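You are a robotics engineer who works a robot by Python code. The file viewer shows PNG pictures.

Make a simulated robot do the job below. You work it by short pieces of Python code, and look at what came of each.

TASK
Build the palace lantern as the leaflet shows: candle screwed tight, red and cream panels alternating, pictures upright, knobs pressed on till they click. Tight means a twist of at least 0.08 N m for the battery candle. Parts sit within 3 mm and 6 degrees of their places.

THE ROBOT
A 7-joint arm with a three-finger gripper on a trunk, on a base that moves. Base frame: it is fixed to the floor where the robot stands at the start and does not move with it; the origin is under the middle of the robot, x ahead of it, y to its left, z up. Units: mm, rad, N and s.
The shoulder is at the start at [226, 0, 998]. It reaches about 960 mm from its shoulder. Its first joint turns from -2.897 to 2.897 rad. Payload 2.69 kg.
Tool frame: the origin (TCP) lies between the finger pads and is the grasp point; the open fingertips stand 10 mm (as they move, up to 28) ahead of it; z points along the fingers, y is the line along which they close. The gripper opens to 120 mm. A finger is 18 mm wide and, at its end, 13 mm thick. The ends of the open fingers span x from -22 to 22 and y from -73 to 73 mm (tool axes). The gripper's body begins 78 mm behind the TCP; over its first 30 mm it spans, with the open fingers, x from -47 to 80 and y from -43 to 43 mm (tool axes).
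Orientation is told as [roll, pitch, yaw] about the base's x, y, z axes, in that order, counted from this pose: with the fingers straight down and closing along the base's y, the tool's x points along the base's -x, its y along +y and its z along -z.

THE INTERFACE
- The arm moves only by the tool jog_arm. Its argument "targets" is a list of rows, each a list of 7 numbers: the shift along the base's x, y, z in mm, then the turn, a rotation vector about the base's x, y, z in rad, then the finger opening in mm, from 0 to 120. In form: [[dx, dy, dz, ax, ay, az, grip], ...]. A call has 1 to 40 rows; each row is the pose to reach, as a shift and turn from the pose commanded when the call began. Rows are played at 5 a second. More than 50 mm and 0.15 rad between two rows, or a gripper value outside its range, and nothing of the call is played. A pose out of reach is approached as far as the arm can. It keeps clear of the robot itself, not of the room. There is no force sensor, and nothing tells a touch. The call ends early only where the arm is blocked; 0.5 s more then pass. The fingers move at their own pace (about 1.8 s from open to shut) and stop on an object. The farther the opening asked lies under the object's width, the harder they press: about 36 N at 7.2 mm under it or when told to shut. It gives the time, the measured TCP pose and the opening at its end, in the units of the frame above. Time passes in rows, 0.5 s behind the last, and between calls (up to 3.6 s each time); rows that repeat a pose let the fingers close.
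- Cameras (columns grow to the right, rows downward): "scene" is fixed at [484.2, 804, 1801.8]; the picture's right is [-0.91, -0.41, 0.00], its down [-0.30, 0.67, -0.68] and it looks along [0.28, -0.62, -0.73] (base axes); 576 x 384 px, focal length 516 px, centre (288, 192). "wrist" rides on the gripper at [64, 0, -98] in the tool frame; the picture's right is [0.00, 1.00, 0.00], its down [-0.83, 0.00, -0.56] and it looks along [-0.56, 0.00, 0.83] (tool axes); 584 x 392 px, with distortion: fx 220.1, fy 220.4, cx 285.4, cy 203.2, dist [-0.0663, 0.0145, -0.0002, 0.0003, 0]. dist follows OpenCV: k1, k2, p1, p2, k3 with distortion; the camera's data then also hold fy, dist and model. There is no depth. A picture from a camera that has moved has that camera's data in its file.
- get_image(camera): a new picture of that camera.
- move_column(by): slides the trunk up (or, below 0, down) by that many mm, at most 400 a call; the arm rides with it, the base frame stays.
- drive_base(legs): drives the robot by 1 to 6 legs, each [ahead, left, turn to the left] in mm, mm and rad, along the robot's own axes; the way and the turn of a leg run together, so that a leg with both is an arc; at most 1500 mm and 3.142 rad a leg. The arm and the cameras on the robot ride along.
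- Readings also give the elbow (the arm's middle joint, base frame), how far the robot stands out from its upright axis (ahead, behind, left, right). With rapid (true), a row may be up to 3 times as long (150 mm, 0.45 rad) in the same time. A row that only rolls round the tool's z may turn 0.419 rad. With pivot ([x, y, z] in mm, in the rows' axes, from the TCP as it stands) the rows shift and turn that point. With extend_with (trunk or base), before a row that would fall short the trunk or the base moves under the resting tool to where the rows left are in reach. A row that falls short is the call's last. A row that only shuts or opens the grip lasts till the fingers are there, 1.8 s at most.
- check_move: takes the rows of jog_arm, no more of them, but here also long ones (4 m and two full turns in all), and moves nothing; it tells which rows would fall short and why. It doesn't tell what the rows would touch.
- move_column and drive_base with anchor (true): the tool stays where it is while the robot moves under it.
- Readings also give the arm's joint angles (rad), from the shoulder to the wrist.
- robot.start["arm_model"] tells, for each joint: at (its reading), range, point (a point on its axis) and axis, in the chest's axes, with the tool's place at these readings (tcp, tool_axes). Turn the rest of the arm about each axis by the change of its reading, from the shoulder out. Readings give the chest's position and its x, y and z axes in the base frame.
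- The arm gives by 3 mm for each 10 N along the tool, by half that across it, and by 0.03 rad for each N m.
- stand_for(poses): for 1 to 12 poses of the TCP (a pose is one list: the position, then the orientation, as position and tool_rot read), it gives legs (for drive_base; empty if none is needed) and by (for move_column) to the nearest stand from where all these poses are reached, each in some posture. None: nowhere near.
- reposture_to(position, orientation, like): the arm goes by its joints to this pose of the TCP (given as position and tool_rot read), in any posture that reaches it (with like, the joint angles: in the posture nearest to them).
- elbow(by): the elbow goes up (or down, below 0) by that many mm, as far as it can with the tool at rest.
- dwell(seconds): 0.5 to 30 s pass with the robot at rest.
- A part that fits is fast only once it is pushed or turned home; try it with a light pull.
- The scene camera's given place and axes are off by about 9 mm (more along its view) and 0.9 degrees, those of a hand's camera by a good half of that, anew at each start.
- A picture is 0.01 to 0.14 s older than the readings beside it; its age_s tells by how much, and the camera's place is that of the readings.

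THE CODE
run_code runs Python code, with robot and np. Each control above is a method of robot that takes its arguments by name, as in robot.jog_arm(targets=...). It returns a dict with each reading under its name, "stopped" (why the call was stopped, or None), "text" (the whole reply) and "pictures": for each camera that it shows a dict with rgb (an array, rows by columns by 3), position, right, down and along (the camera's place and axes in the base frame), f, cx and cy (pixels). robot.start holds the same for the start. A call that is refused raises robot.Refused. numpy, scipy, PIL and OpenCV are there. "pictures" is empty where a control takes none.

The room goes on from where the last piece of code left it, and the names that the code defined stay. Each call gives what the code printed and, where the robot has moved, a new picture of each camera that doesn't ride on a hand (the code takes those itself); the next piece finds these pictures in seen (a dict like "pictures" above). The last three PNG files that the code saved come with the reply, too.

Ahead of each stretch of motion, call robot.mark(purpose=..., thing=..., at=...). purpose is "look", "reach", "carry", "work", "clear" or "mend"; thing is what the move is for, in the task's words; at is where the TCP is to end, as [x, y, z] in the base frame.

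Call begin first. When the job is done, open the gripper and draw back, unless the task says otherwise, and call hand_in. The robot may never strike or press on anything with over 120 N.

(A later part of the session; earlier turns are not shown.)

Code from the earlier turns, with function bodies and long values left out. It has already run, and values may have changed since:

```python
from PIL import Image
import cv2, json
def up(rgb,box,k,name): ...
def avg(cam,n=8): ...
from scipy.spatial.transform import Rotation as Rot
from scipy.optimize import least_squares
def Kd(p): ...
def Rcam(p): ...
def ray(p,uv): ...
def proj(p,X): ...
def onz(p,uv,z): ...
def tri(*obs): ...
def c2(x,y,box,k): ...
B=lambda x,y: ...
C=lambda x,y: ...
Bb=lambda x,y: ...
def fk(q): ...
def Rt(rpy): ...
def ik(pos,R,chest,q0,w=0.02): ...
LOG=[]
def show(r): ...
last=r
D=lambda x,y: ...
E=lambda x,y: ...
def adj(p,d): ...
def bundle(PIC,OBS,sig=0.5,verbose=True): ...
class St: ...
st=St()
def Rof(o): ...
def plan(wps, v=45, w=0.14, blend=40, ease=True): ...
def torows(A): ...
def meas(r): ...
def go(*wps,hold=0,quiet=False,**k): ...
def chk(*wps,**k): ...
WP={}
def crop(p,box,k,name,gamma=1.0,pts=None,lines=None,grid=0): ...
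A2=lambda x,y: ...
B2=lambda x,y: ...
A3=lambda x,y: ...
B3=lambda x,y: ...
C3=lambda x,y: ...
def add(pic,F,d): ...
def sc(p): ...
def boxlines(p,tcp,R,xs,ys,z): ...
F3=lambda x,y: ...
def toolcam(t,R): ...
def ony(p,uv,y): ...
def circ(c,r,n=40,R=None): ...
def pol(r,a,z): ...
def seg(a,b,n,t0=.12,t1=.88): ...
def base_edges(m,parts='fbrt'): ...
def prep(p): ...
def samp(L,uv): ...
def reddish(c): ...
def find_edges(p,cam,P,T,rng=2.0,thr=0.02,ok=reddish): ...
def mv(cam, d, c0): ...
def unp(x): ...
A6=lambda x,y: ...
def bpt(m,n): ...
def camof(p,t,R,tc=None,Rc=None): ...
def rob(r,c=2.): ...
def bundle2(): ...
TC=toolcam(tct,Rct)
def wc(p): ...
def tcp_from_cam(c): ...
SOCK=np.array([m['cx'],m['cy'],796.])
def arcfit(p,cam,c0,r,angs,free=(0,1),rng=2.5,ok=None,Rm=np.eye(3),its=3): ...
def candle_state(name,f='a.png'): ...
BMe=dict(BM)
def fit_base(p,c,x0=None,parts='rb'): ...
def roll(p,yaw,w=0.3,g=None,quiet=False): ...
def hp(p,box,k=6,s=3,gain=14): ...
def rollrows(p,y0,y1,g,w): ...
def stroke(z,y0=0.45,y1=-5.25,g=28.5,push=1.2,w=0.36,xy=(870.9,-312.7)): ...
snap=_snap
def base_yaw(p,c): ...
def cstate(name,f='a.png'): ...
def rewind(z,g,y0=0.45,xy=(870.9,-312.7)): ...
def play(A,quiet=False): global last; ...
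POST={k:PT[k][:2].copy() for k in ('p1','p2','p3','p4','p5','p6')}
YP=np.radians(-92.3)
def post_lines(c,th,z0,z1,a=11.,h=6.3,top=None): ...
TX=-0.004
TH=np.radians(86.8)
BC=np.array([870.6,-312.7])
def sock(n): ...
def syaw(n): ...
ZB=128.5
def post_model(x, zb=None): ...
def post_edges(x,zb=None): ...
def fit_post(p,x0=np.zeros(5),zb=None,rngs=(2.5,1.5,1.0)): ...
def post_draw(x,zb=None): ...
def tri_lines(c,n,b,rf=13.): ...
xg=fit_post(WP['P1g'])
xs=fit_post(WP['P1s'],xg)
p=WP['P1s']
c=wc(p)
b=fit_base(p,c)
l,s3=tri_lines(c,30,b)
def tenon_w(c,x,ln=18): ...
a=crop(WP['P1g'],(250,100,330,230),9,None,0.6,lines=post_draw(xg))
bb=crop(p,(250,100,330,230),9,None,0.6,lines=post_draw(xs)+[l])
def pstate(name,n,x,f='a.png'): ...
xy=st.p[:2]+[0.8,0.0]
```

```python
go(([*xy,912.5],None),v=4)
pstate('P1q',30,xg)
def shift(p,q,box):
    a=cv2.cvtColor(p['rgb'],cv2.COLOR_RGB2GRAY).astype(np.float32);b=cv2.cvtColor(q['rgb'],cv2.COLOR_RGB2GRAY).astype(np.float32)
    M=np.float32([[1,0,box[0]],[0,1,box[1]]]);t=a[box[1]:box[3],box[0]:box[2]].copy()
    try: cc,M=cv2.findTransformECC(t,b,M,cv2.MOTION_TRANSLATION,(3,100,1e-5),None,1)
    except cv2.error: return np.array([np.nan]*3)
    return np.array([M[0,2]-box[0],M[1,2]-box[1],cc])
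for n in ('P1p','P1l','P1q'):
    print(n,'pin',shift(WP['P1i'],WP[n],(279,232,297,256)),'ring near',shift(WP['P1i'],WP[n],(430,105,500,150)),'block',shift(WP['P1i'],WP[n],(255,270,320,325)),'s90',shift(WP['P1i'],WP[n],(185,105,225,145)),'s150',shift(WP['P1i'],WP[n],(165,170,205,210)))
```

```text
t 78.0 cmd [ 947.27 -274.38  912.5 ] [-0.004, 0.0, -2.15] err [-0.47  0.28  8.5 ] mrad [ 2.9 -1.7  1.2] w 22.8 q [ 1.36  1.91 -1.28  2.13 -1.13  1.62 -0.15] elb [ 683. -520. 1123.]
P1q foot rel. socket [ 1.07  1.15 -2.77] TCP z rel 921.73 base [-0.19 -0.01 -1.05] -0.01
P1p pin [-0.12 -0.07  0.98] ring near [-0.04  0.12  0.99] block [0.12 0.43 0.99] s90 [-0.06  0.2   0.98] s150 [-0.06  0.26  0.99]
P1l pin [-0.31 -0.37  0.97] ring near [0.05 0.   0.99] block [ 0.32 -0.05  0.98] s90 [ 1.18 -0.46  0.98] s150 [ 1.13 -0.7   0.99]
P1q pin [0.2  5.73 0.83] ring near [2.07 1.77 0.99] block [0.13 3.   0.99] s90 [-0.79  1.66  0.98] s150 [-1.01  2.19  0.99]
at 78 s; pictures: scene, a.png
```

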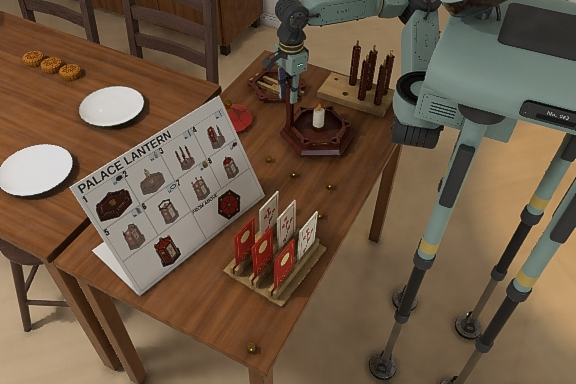

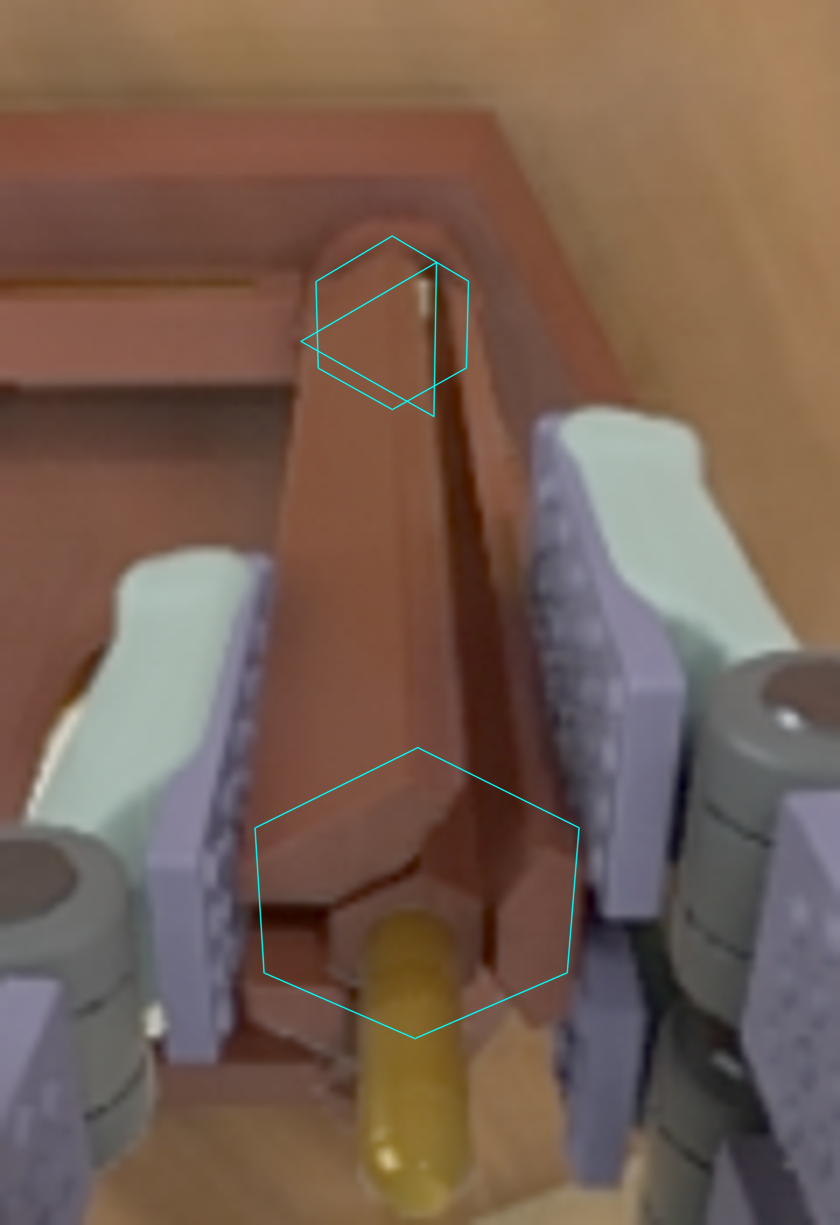

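```python
go(([*xy,924.5],None),v=5)
pstate('P1m',30,xg)
for n in ('P1m',):
    print(n,'pin',shift(WP['P1q'],WP[n],(279,236,297,260)),'ring near',shift(WP['P1q'],WP[n],(430,105,500,150)),'block',shift(WP['P1q'],WP[n],(255,270,320,325)),'s90',shift(WP['P1q'],WP[n],(185,105,225,145)),'s150',shift(WP['P1q'],WP[n],(165,170,205,210)))
```

```text
t 79.1 cmd [ 947.27 -274.38  924.5 ] [-0.004, 0.0, -2.15] err [-1.07 -0.02 -0.4 ] mrad [0.4 3.6 2.2] w 22.8 q [ 1.36  1.92 -1.27  2.13 -1.12  1.63 -0.15] elb [ 687. -519. 1124.]
P1m foot rel. socket [0.68 1.37 0.97] TCP z rel 925.47 base [-0.19 -0.52 -1.04] -0.03
P1m pin [-0.53 -0.1   0.86] ring near [-1.03 -0.86  0.99] block [ 0.13 -1.91  0.99] s90 [ 1.29 -1.31  0.98] s150 [ 1.48 -1.85  0.99]
at 79 s; pictures: scene, a.png
```

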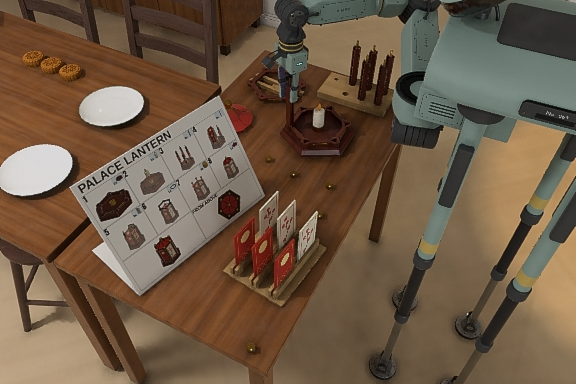

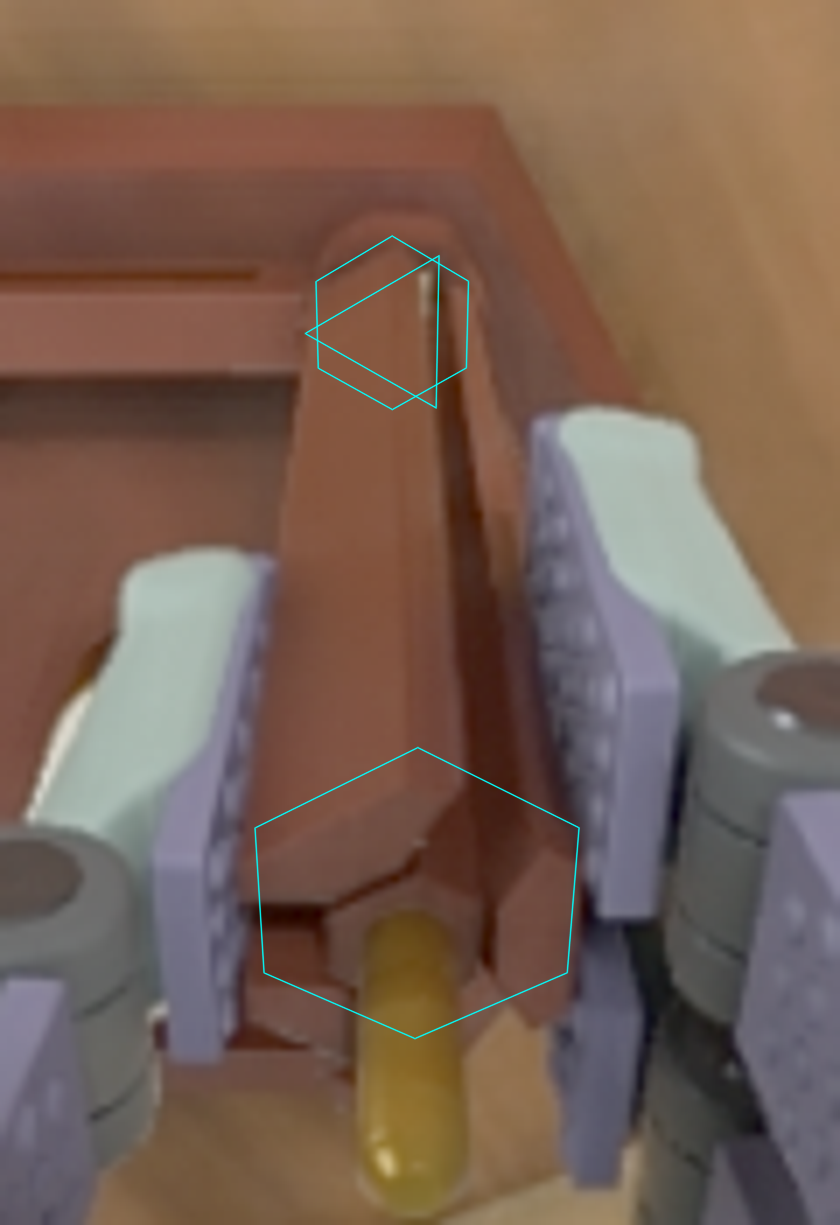

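```python
go(([*xy,918.5],None),v=4)
def next_post(k,zl=1000):
    P=POST[k]+[0.3,0.0];p0=st.p.copy()
    robot.mark(purpose='clear',thing='post',at=[p0[0],p0[1],zl])
    go(([p0[0],p0[1],p0[2]+2.5],None,36),quiet=True)
    robot.mark(purpose='reach',thing='post',at=[*P,901])
    go(([p0[0],p0[1],zl+5],None),([*P,zl],[TX,0,YP],34),([*P,901],None),v=40,blend=25)
next_post('p2')
p=snap('P2a');
x=fit_post(p);print(x)
crop(p,(230,80,350,300),6,'b.png',0.6,lines=post_draw(x)[:2]);
```

```text
t 79.7 cmd [ 947.27 -274.38  918.5 ] [-0.004, 0.0, -2.15] err [-0.07 -0.82  0.9 ] mrad [3.1 4.2 2.2] w 22.8 q [ 1.36  1.91 -1.28  2.13 -1.13  1.63 -0.16] elb [ 684. -520. 1122.]
t 83.3 cmd [ 801.12 -515.82  901.  ] [-0.004, 0.0, -1.611] err [ 0.98 -0.18  0.8 ] mrad [ 2.   0.1 -2.1] w 34.4 q [ 2.07  1.8  -1.28  2.13 -1.23  1.69 -1.42] elb [ 442. -519. 1086.]
[ 0.26  0.66  0.37  0.86 -0.  ]
at 83 s; pictures: scene, a.png, b.png
```

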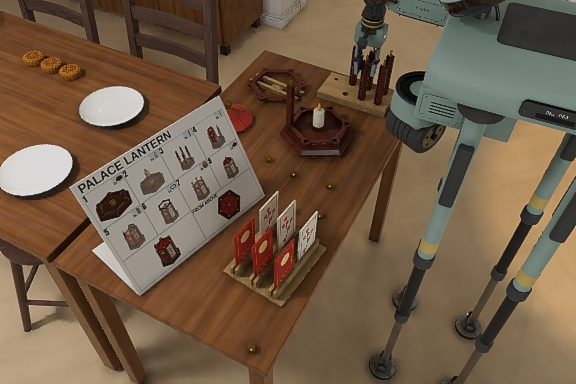

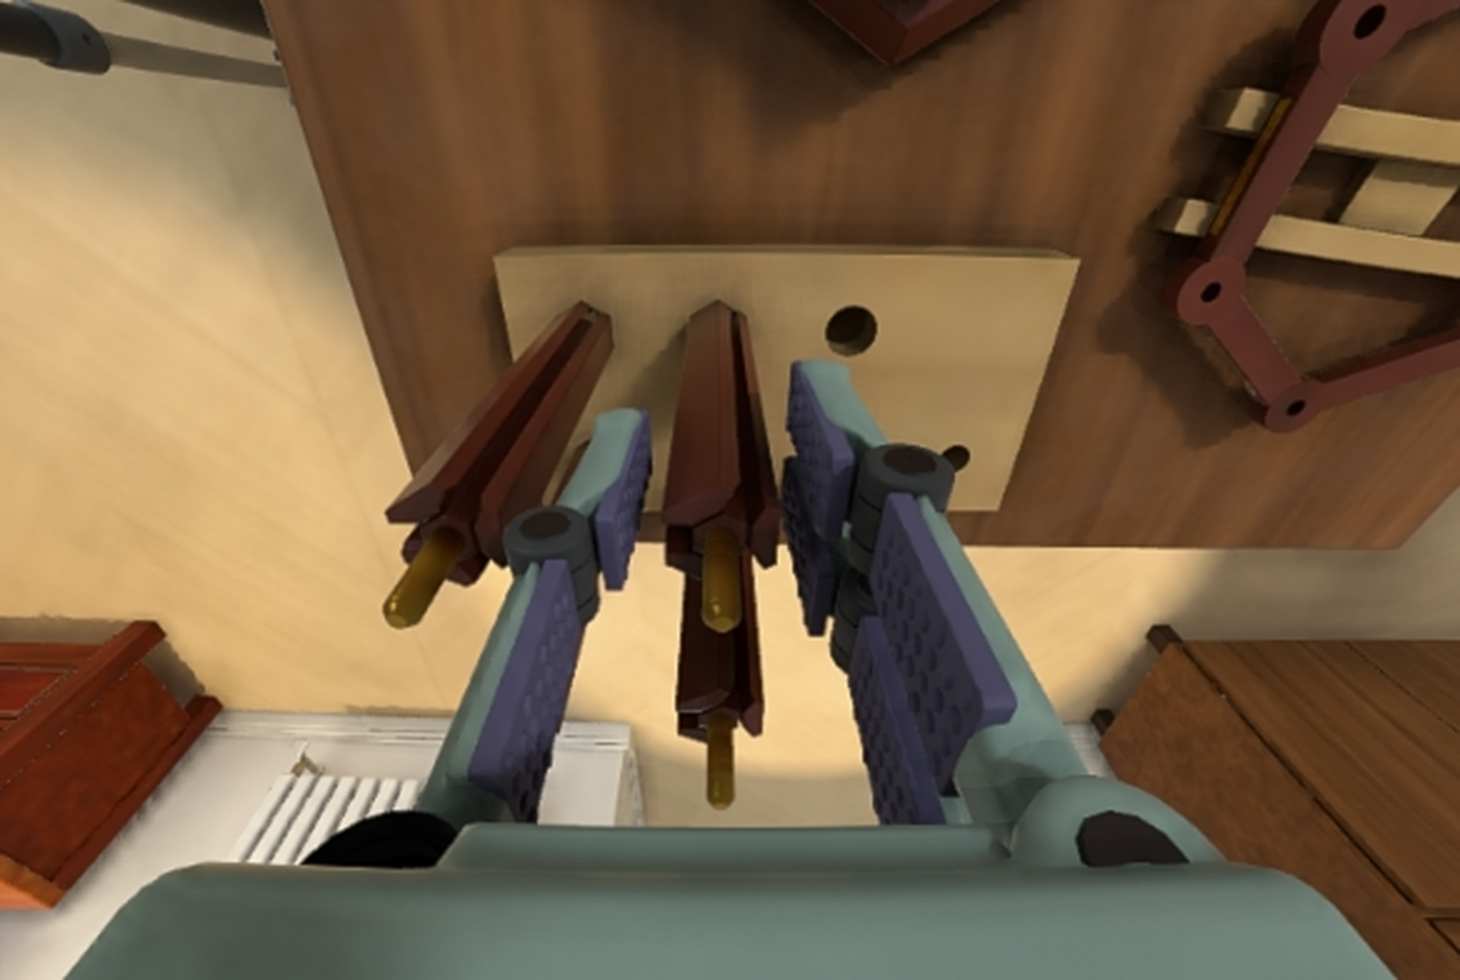

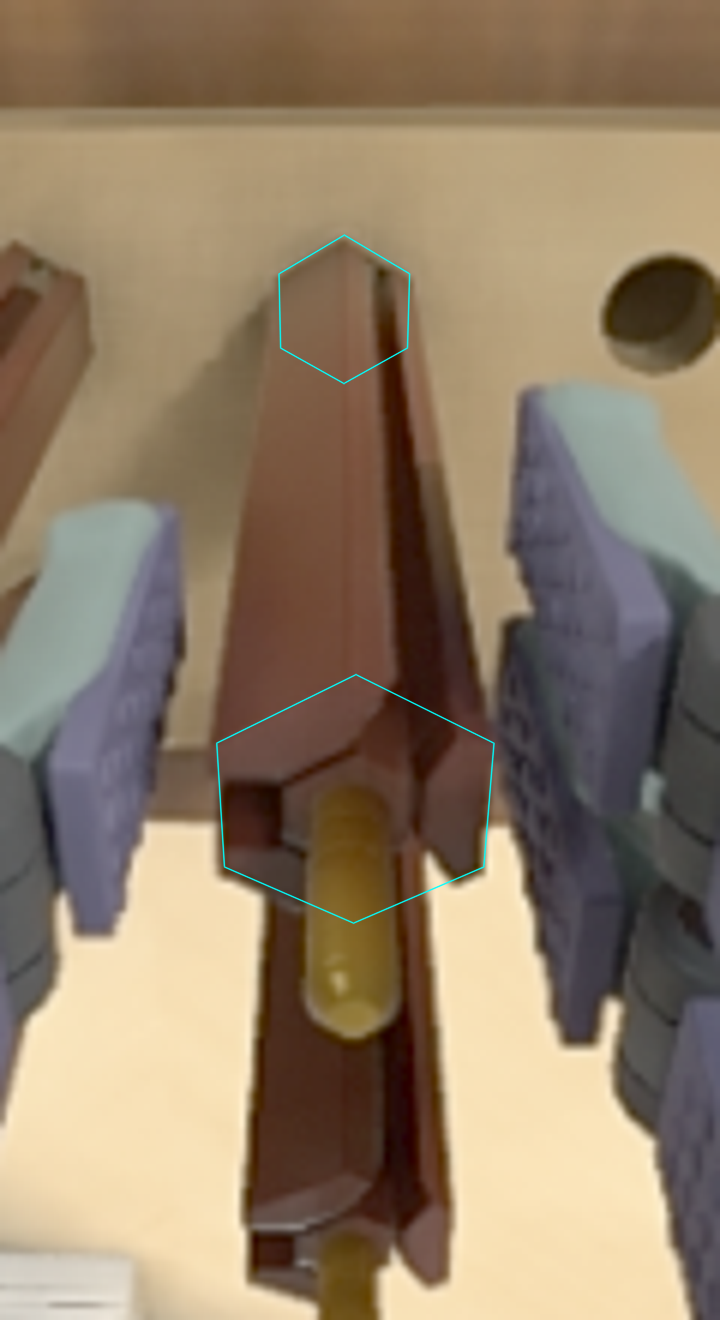

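```python
def grip_carry(k,n,via=[]):
    go((None,None,15),quiet=True);print('width',last['width'])
    xg=fit_post(snap(k+'g',f=None));s=sock(n);y=syaw(n);p0=st.p.copy()
    R=Rof([0,0,y]);s=s-(R@np.array([0,-1.,0]))[:2]+[0,0.3]
    robot.mark(purpose='carry',thing='post',at=[*s,924])
    W=[([p0[0],p0[1],972],None)]+[([*v,972],[TX,0,(YP+y)/2]) for v in via]+[([*s,972],[TX,0,y]),([*s,951],None)]
    go(*W,v=32,blend=16)
    p=snap(k+'s',f=None);c=wc(p);b=fit_base(p,c);xs=fit_post(p,xg);l,s3=tri_lines(c,n,b)
    print('in hand',xg,xs,'base',b[:3],np.degrees(b[3]).round(2));print('tenon off',tenon_w(c,xg)-s3,tenon_w(c,xs)-s3)
    a=crop(WP[k+'g'],(250,100,330,230),8,None,0.6,lines=post_draw(xg)[:2]);bb=crop(p,(240,100,340,230),8,None,0.6,lines=post_draw(xs)[:2]+[l])
    Image.fromarray(np.hstack([a,bb])).save('a.png');up(p['rgb'],None,2,'b.png')
    return xg,xs,c,s3
xg,xs,c,s3=grip_carry('P2',90,[(815,-300)])
```

```text
width 23.1
t 87.7 cmd [ 876.24 -227.08  951.  ] [-0.004, 0.0, -1.103] err [-0.54 -0.42 -0.3 ] mrad [-1.8  0.4  0. ] w 23.1 q [ 1.4   1.94 -1.08  2.31 -0.98  1.65 -1.  ] elb [ 673. -518. 1140.]
in hand [ 0.2   0.76  0.55  0.35 -0.  ] [ 1.89  1.15  0.17 -0.27 -0.01] base [ 0.08 -1.17 -0.65] -0.17
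tenon off [0.86 1.56 9.15] [0.44 3.53 9.13]
at 88 s; pictures: scene, a.png, b.png
```

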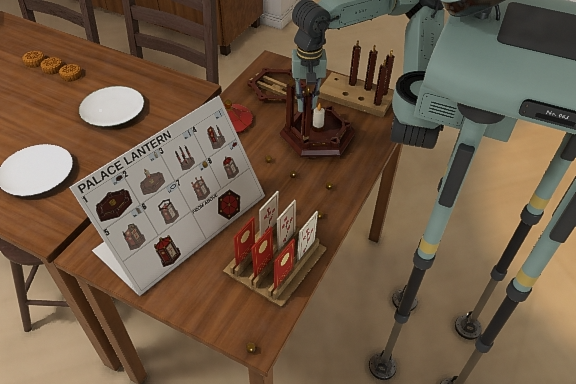

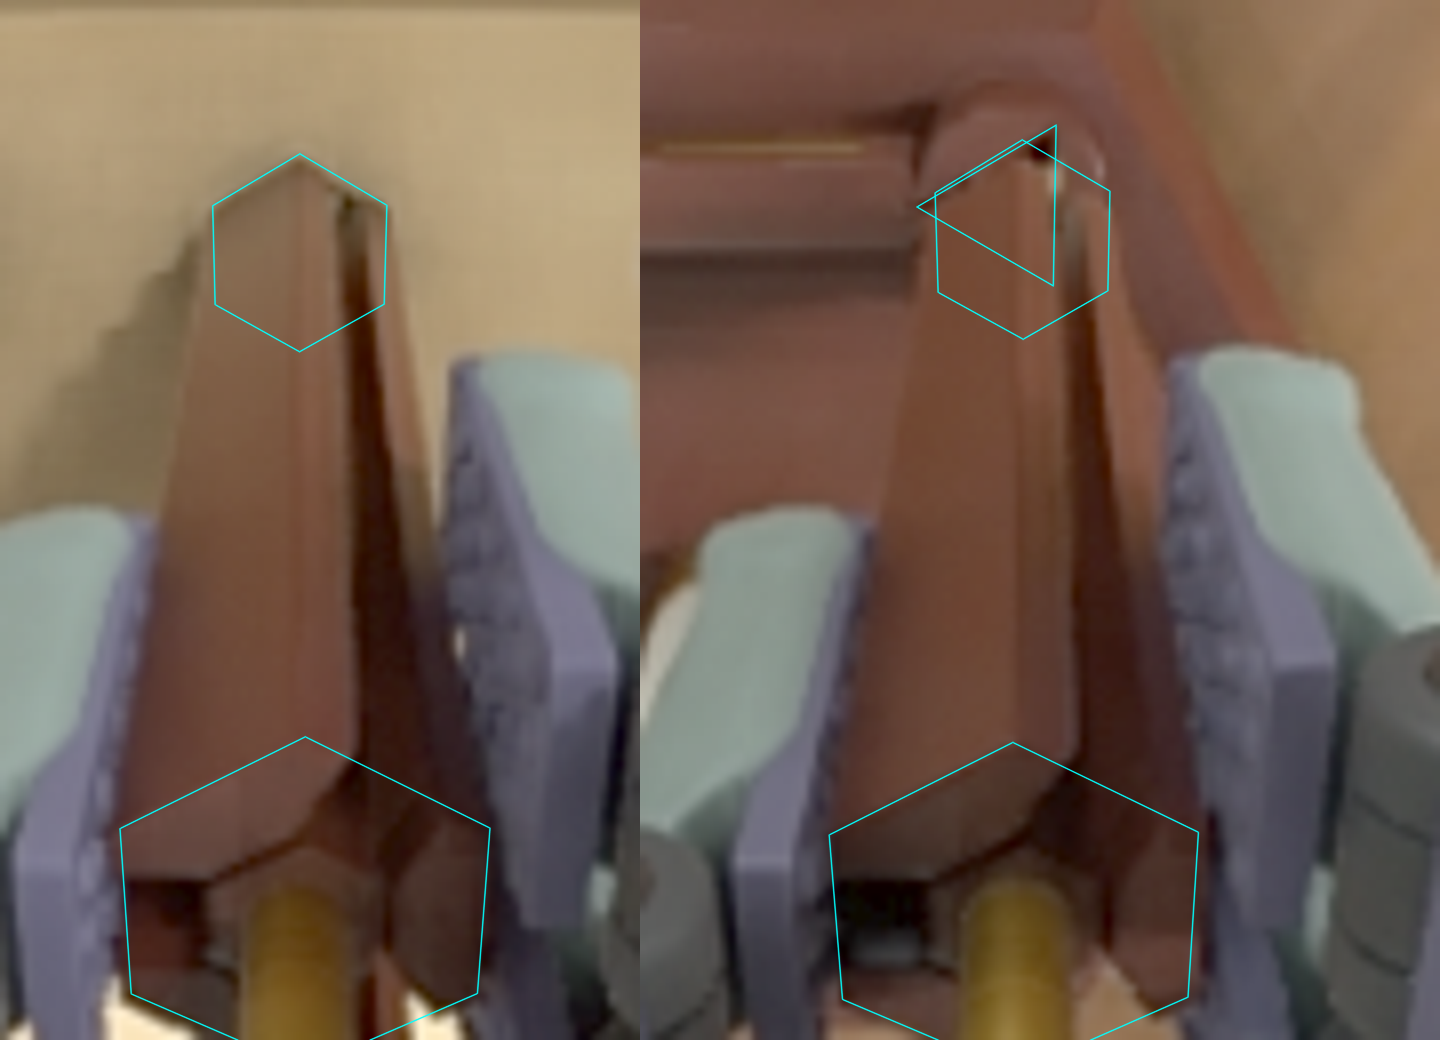

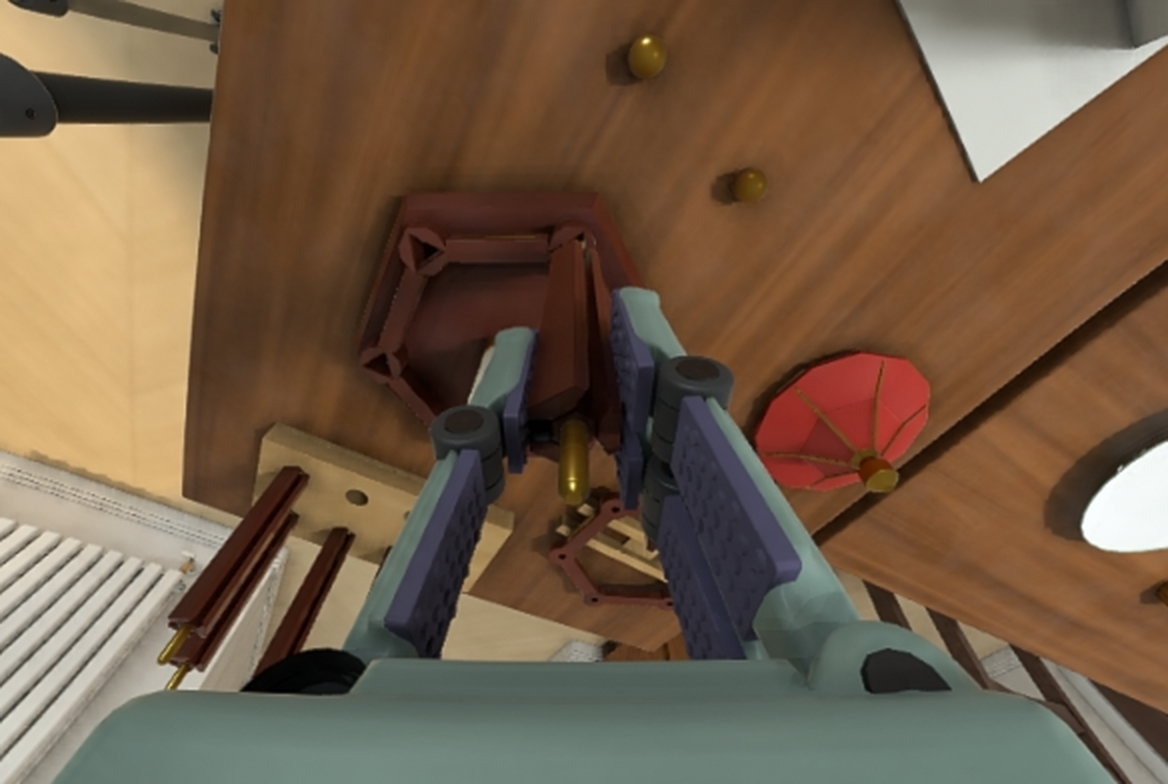

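```python
def insert(k,n,xg,c,s3,d=None):
    off=tenon_w(c,xg)-s3-c['RT']@np.array([.5,.2,0]) if d is None else -np.array(d)
    xy=st.p[:2]-off[:2]
    go(([*xy,944],None),([*xy,920.5],None),v=7,blend=2)
    pstate(k+'i',n,xg)
    print('pin slip',shift(WP[k+'s'],WP[k+'i'],(279,232,297,256)))
insert('P2',90,xg,c,s3)
```

```text
t 89.2 cmd [ 875.33 -228.1   920.5 ] [-0.004, 0.0, -1.103] err [-0.53  0.4   4.4 ] mrad [-0.9 -1.4  0. ] w 23.1 q [ 1.4   1.91 -1.14  2.36 -1.03  1.61 -0.99] elb [ 667. -523. 1127.]
P2i foot rel. socket [0.67 0.41 1.4 ] TCP z rel 925.9 base [-0.31 -0.17 -1.25] 0.01
pin slip [ 0.57 -0.14  0.75]
at 89 s; pictures: scene, a.png
```

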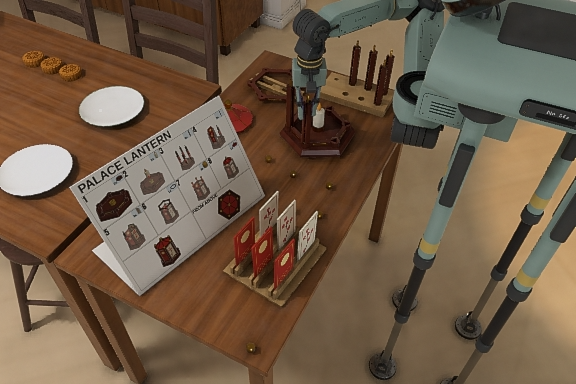

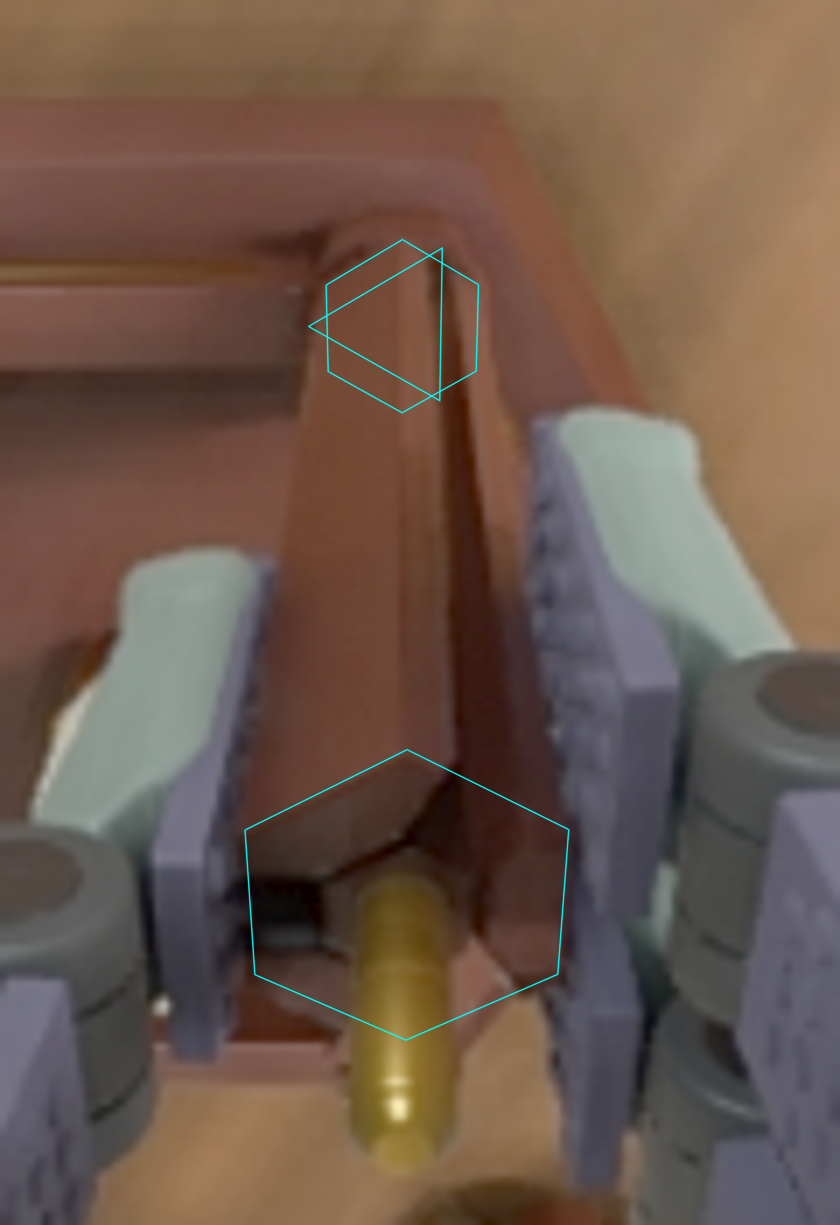

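```python
def fetch(k,n,via=[]):
    next_post(k.lower())
    p=snap(k+'a',f=None);x=fit_post(p);print('before closing',x)
    if max(abs(x[2]),abs(x[3]-.5))>1.8:
        crop(p,(230,80,350,300),6,'a.png',0.6,lines=post_draw(x)[:2]);raise RuntimeError('off centre')
    return grip_carry(k,n,via)
xg,xs,c,s3=fetch('P3',150)
```

```text
t 92.5 cmd [ 745.9  -514.11  901.  ] [-0.004, 0.0, -1.611] err [ 7.   18.61 97.7 ] mrad [-1.1 -3.8 31. ] w 35.0 q [ 2.09  1.72 -0.95  2.11 -1.09  2.   -1.38] elb [ 433. -523. 1064.]
["out of reach, approached as far as the arm can: row 10 (row 10: the arm would meet the robot's body; short by 10.0 mm and 0.017 rad)"]
before closing [ 0.37  1.59 -0.51 -0.73  0.01]
width 15.2
t 93.8 cmd [ 800.31 -266.4   951.  ] [-0.004, 0.0, -2.15] err [ -48.01 -228.4    56.6 ] mrad [ -2.8  -0.  570.3] w 15.2 q [ 2.08  1.73 -0.93  2.09 -1.08  2.02 -1.38] elb [ 435. -523. 1075.]
["out of reach, approached as far as the arm can: row 1 (row 1: the arm would meet the robot's body; short by 6.0 mm and 0.0 rad)"]
in hand [-2.26  1.17 -0.5  -0.87  0.01] [-3.77  1.21 -0.58 -0.8   0.01] base [-2.06 -1.08  4.59] 0.07
tenon off [ -42.99 -230.84   60.72] [ -42.96 -232.53   60.73]
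at 94 s; pictures: scene, a.png, b.png
```

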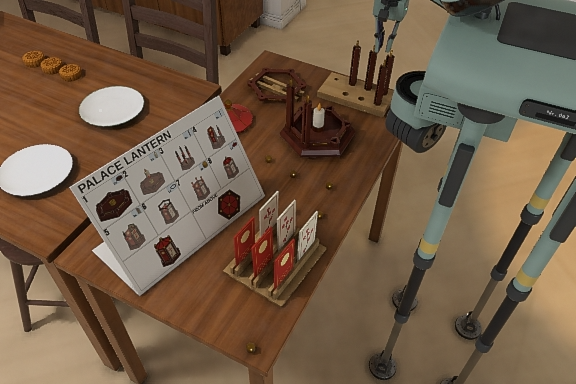

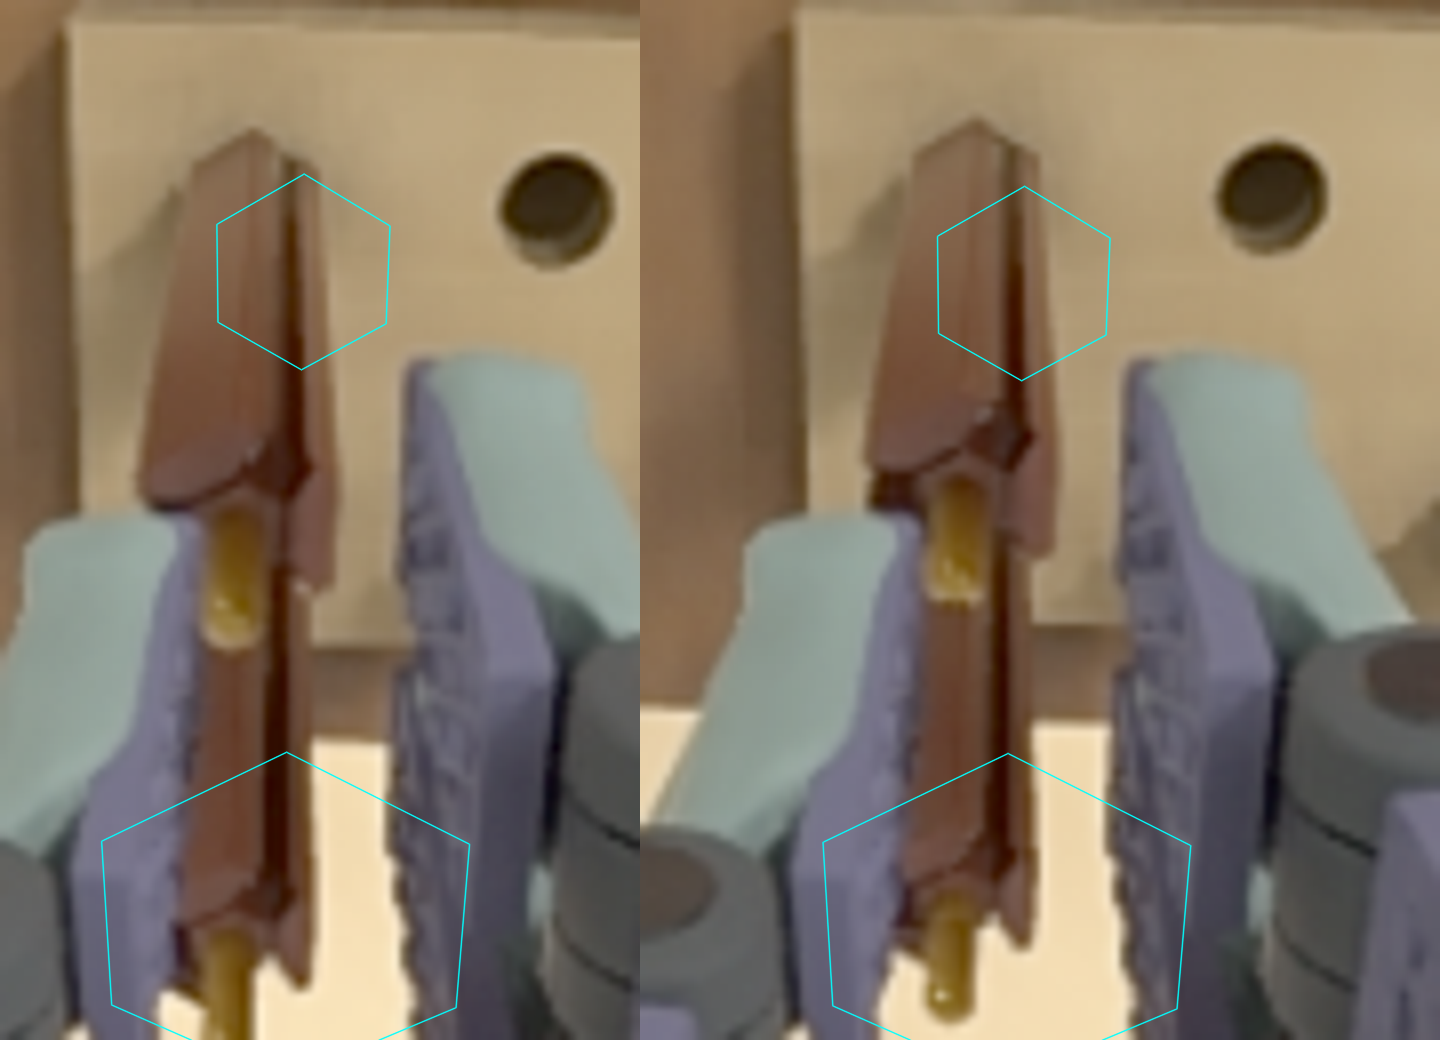

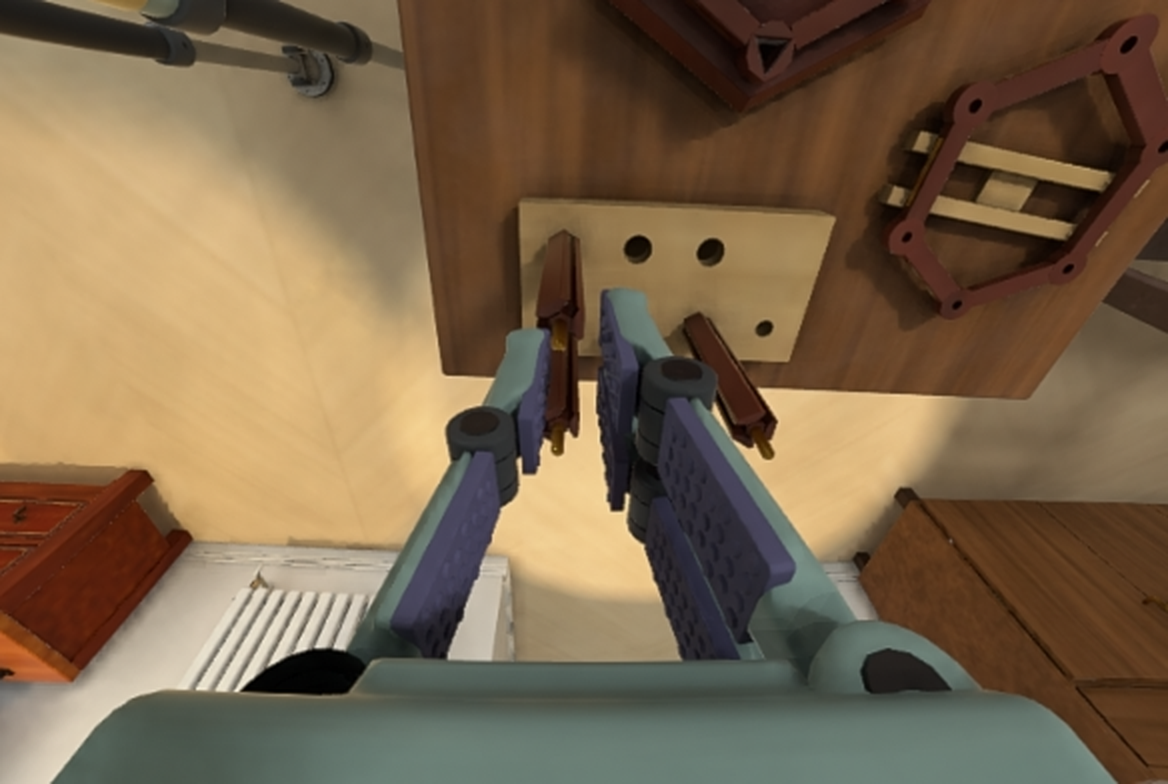

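```python
print(last['text'])
def resync():
    c=wc(snap('tmp',1,f=None));st.p=c['T'].copy()
    y=last['tool_rot'][2];y+=2*np.pi*round((st.o[2]-y)/(2*np.pi))
    e=Rot.from_matrix(c['RT']@Rof([0,0,y]).T).as_rotvec();st.o=np.array([e[0],e[1],y+e[2]]);print('resync',st.p,st.o*1000)
resync();st.g=15.
_play2=play
def play(A,quiet=False):
    idx=np.unique(np.linspace(0,len(A)-1,min(40,len(A))).round().astype(int))
    t=robot.check_move(targets=torows(A[idx]))['text']
    if not t.startswith('every row'): raise RuntimeError('not played: '+t)
    r=_play2(A,quiet)
    if 'out of reach' in r['text']: raise RuntimeError('fell short')
    return r
P=POST['p3']
chk(([*P,960],[TX,0,YP],34),([*P,901],None))
chk(([*st.p[:2],975],None,34),([*P,968],[TX,0,YP],34),([*P,901],None),blend=10)
for k in ('p3','p5','p6'):
    for y in (YP,YP+np.pi/3,YP-np.pi/3):
        print(k,round(y,2),robot.stand_for(poses=[[*POST[k],901,0,0,y],[*POST[k],975,0,0,y]])['text'].replace('\n',' '))
```

```text
clock: 93.8
position: [752.3, -494.8, 1007.6]
tool_rot: [0.003, -0.006, -1.58]
width: 15.2
joint angles: [2.079, 1.731, -0.932, 2.089, -1.08, 2.018, -1.382]
elbow: [434.6, -522.8, 1075.0]
out of reach, approached as far as the arm can: row 1 (row 1: the arm would meet the robot's body; short by 6.0 mm and 0.0 rad)
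joints allow a turn about the tool's z of: [0.0, -1.571]
trunk travel left (down, up): [-570.0, 43.0]
robot x, y, heading: [355.5, -196.7, 0.006]
stands out: [441.0, 306.0, 306.0, 391.0]
chest position: [481.3, -199.1, 993.0]
chest axes: [[1.0, 0.0031, 0.0], [-0.0031, 1.0, 0.0001], [0.0, -0.0001, 1.0]]
resync [ 752.62 -494.9  1007.79] [   -5.16    -2.36 -1580.32]
4 would fall short: row 1, 2, 3, 4 (row 1: the arm would meet the robot's body; short by 18.0 mm and 0.017 rad; another posture of the arm reaches the last pose; with extend_with the robot looks for a place from which the rows are in reach)
4 would fall short: row 2, 3, 4 (row 2: the arm would meet the robot's body; short by 32.0 mm and 0.035 rad; another posture of the arm reaches the last pose; with extend_with the robot looks for a place from which the rows are in reach)
p3 -1.61 legs: [] by: 0.0
p3 -0.56 legs: [] by: 0.0
p3 -2.66 legs: [] by: 0.0
p5 -1.61 legs: [] by: 0.0
p5 -0.56 legs: [] by: 0.0
p5 -2.66 legs: [] by: 0.0
p6 -1.61 legs: [] by: 0.0
p6 -0.56 legs: [] by: 0.0
p6 -2.66 legs: [] by: 0.0
at 94 s; pictures: scene
```

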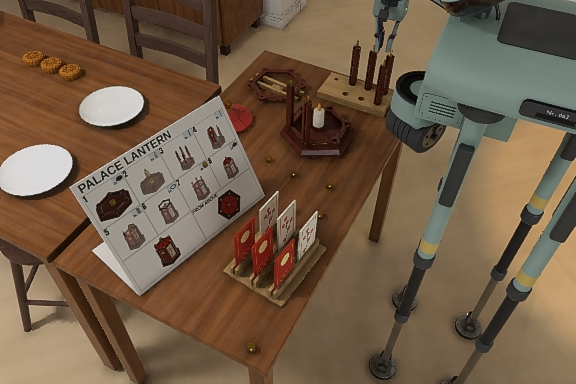

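```python
robot.mark(purpose='mend',thing='post',at=st.p.tolist())
r=robot.drive_base(legs=[[0,0,-0.25]],anchor=True);last=r;print(r['text'])
resync()
p=snap('P3h',f=None);c=wc(p)
th=np.radians(-2.3)
L=[l for k in ('p3','p4','p5','p6') for l in post_lines(POST[k],th,772.3,912)]
crop(p,(220,0,440,245),5,'a.png',0.6,lines=[proj(c,l) for l in L],pts=proj(c,base_edges(BMe,'rb')[0]));print(fit_base(p,c))
P=POST['p3']
chk(([*P,985],[TX,0,YP],34),([*P,901],None),([*P,972],None),([*sock(150),972],[TX,0,syaw(150)]),([*sock(150),920],None),([*sock(150),1005],None),([*POST['p6'],1000],YP),([*POST['p6'],901],None),([*POST['p6'],972],None),blend=5)
```

```text
clock: 96.5
position: [754.8, -494.2, 1008.0]
tool_rot: [0.006, -0.006, -1.578]
width: 15.2
joint angles: [1.855, 1.838, -0.916, 2.199, -0.948, 1.895, -1.267]
elbow: [423.5, -563.5, 1108.2]
trunk travel left (down, up): [-569.0, 44.0]
robot x, y, heading: [356.5, -198.5, -0.244]
stands out: [508.0, 306.0, 306.0, 412.0]
chest position: [476.0, -230.4, 993.1]
chest axes: [[0.9702, -0.2423, 0.0], [0.2423, 0.9702, -0.0001], [0.0001, 0.0001, 1.0]]
resync [ 754.09 -493.71 1008.08] [   -5.71    -5.59 -1577.67]
[-1.36 -0.67  3.22  0.  ]
25 every row is in reach
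at 97 s; pictures: scene, a.png
```

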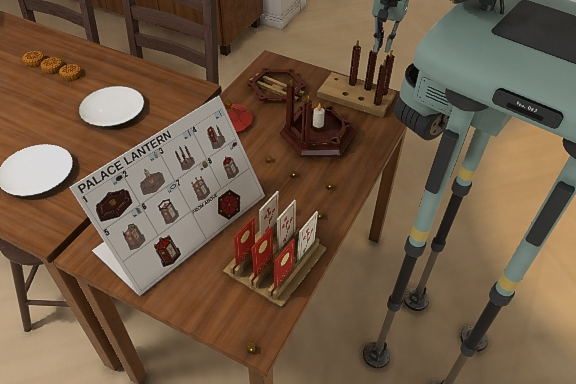

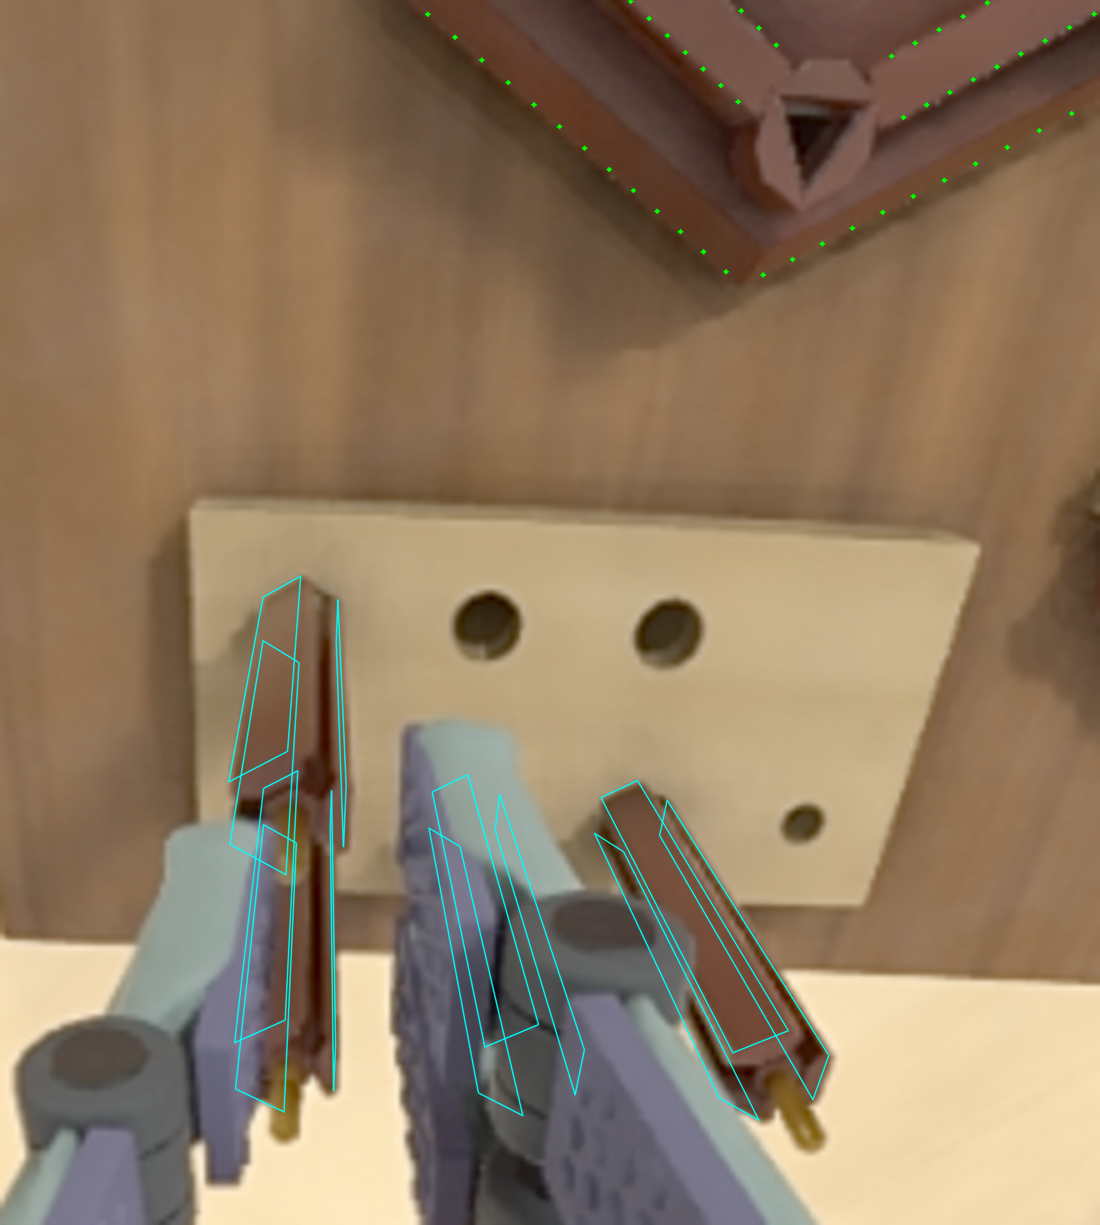

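```python
TX=0.0;st.o[:2]=[-.0053,-.0039];N0=len(LOG)
P=POST['p3']+[.5,0]
robot.mark(purpose='reach',thing='post',at=[*P,901])
go(([*P,982],[0,0,YP],35),([*P,901],None),v=25,blend=8)
p=snap('P3a',f=None);x=fit_post(p);print(x)
crop(p,(230,80,350,300),5,'a.png',0.6,lines=post_draw(x)[:2]);
```

```text
t 98.7 cmd [ 746.1  -514.11  901.  ] [0.0, 0.0, -1.611] err [-1.   -0.89 -0.6 ] mrad [-4.1 -1.8 -5.1] w 34.4 q [ 1.96  1.76 -1.18  2.35 -1.16  1.7  -1.32] elb [ 392. -558. 1077.]
[1.67 0.29 1.43 0.56 0.01]
at 99 s; pictures: scene, a.png
```

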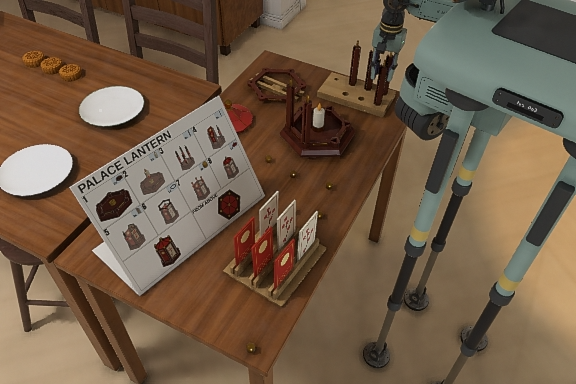

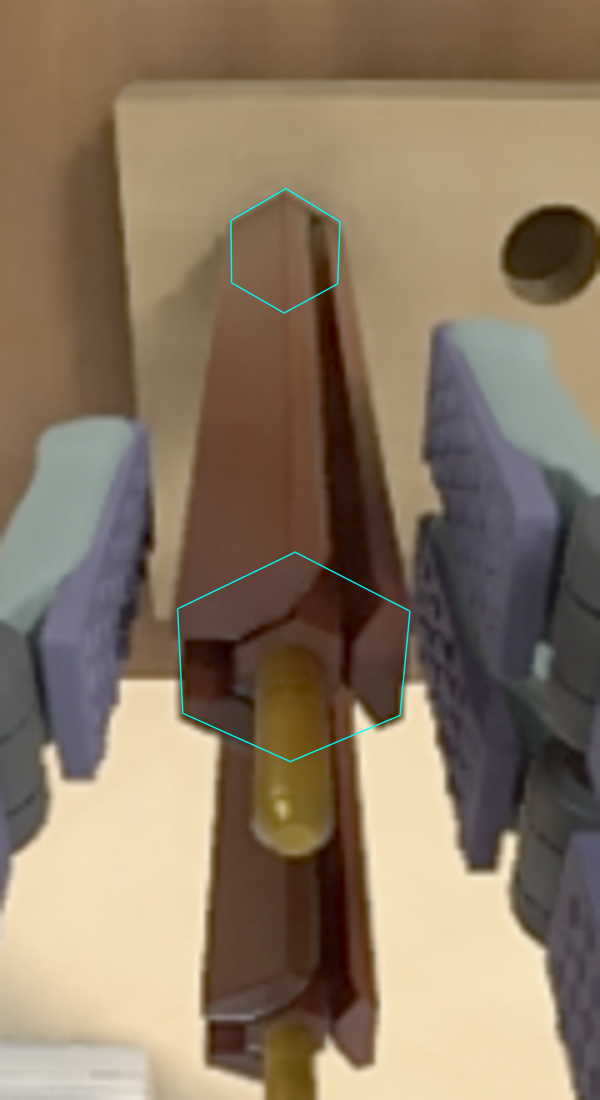

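```python
def grip_carry(k,n,via=[]):
    go((None,None,15),quiet=True);print('width',last['width'])
    assert last['width']>20,'missed'
    xg=fit_post(snap(k+'g',f=None));s=sock(n);y=syaw(n);p0=st.p.copy()
    R=Rof([0,0,y]);s=s-(R@np.array([xg[0]-.5,xg[1]-.2,0]))[:2]
    robot.mark(purpose='carry',thing='post',at=[*s,924])
    W=[([p0[0],p0[1],972],None)]+[([*v,972],[TX,0,(YP+y)/2]) for v in via]+[([*s,972],[TX,0,y]),([*s,951],None)]
    go(*W,v=32,blend=16)
    p=snap(k+'s',f=None);c=wc(p);b=fit_base(p,c);xs=fit_post(p,xg);l,s3=tri_lines(c,n,b)
    print('in hand',xg,xs,'base',b[:3],np.degrees(b[3]).round(2));print('tenon off',tenon_w(c,xg)-s3,tenon_w(c,xs)-s3)
    a=crop(WP[k+'g'],(250,100,330,230),8,None,0.6,lines=post_draw(xg)[:2]);bb=crop(p,(240,100,340,230),8,None,0.6,lines=post_draw(xg)[:2]+[l])
    Image.fromarray(np.hstack([a,bb])).save('a.png');up(p['rgb'],None,2,'b.png')
    return xg,xs,c,s3
xg,xs,c,s3=grip_carry('P3',150)
```

```text
width 23.2
t 102.8 cmd [ 798.55 -267.04  951.  ] [0.0, 0.0, -2.15] err [ 1.15 -2.36 -1.  ] mrad [0.3 2.2 3.2] w 23.2 q [ 1.28  1.96 -0.93  2.49 -0.84  1.61  0.12] elb [ 619. -580. 1148.]
in hand [ 1.74  0.49  0.63 -0.4  -0.02] [ 1.57  0.23  0.68 -0.29 -0.  ] base [-0.67 -1.12 -0.53] -0.05
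tenon off [1.83 0.4  7.69] [1.46 0.4  7.69]
at 103 s; pictures: scene, a.png, b.png
```

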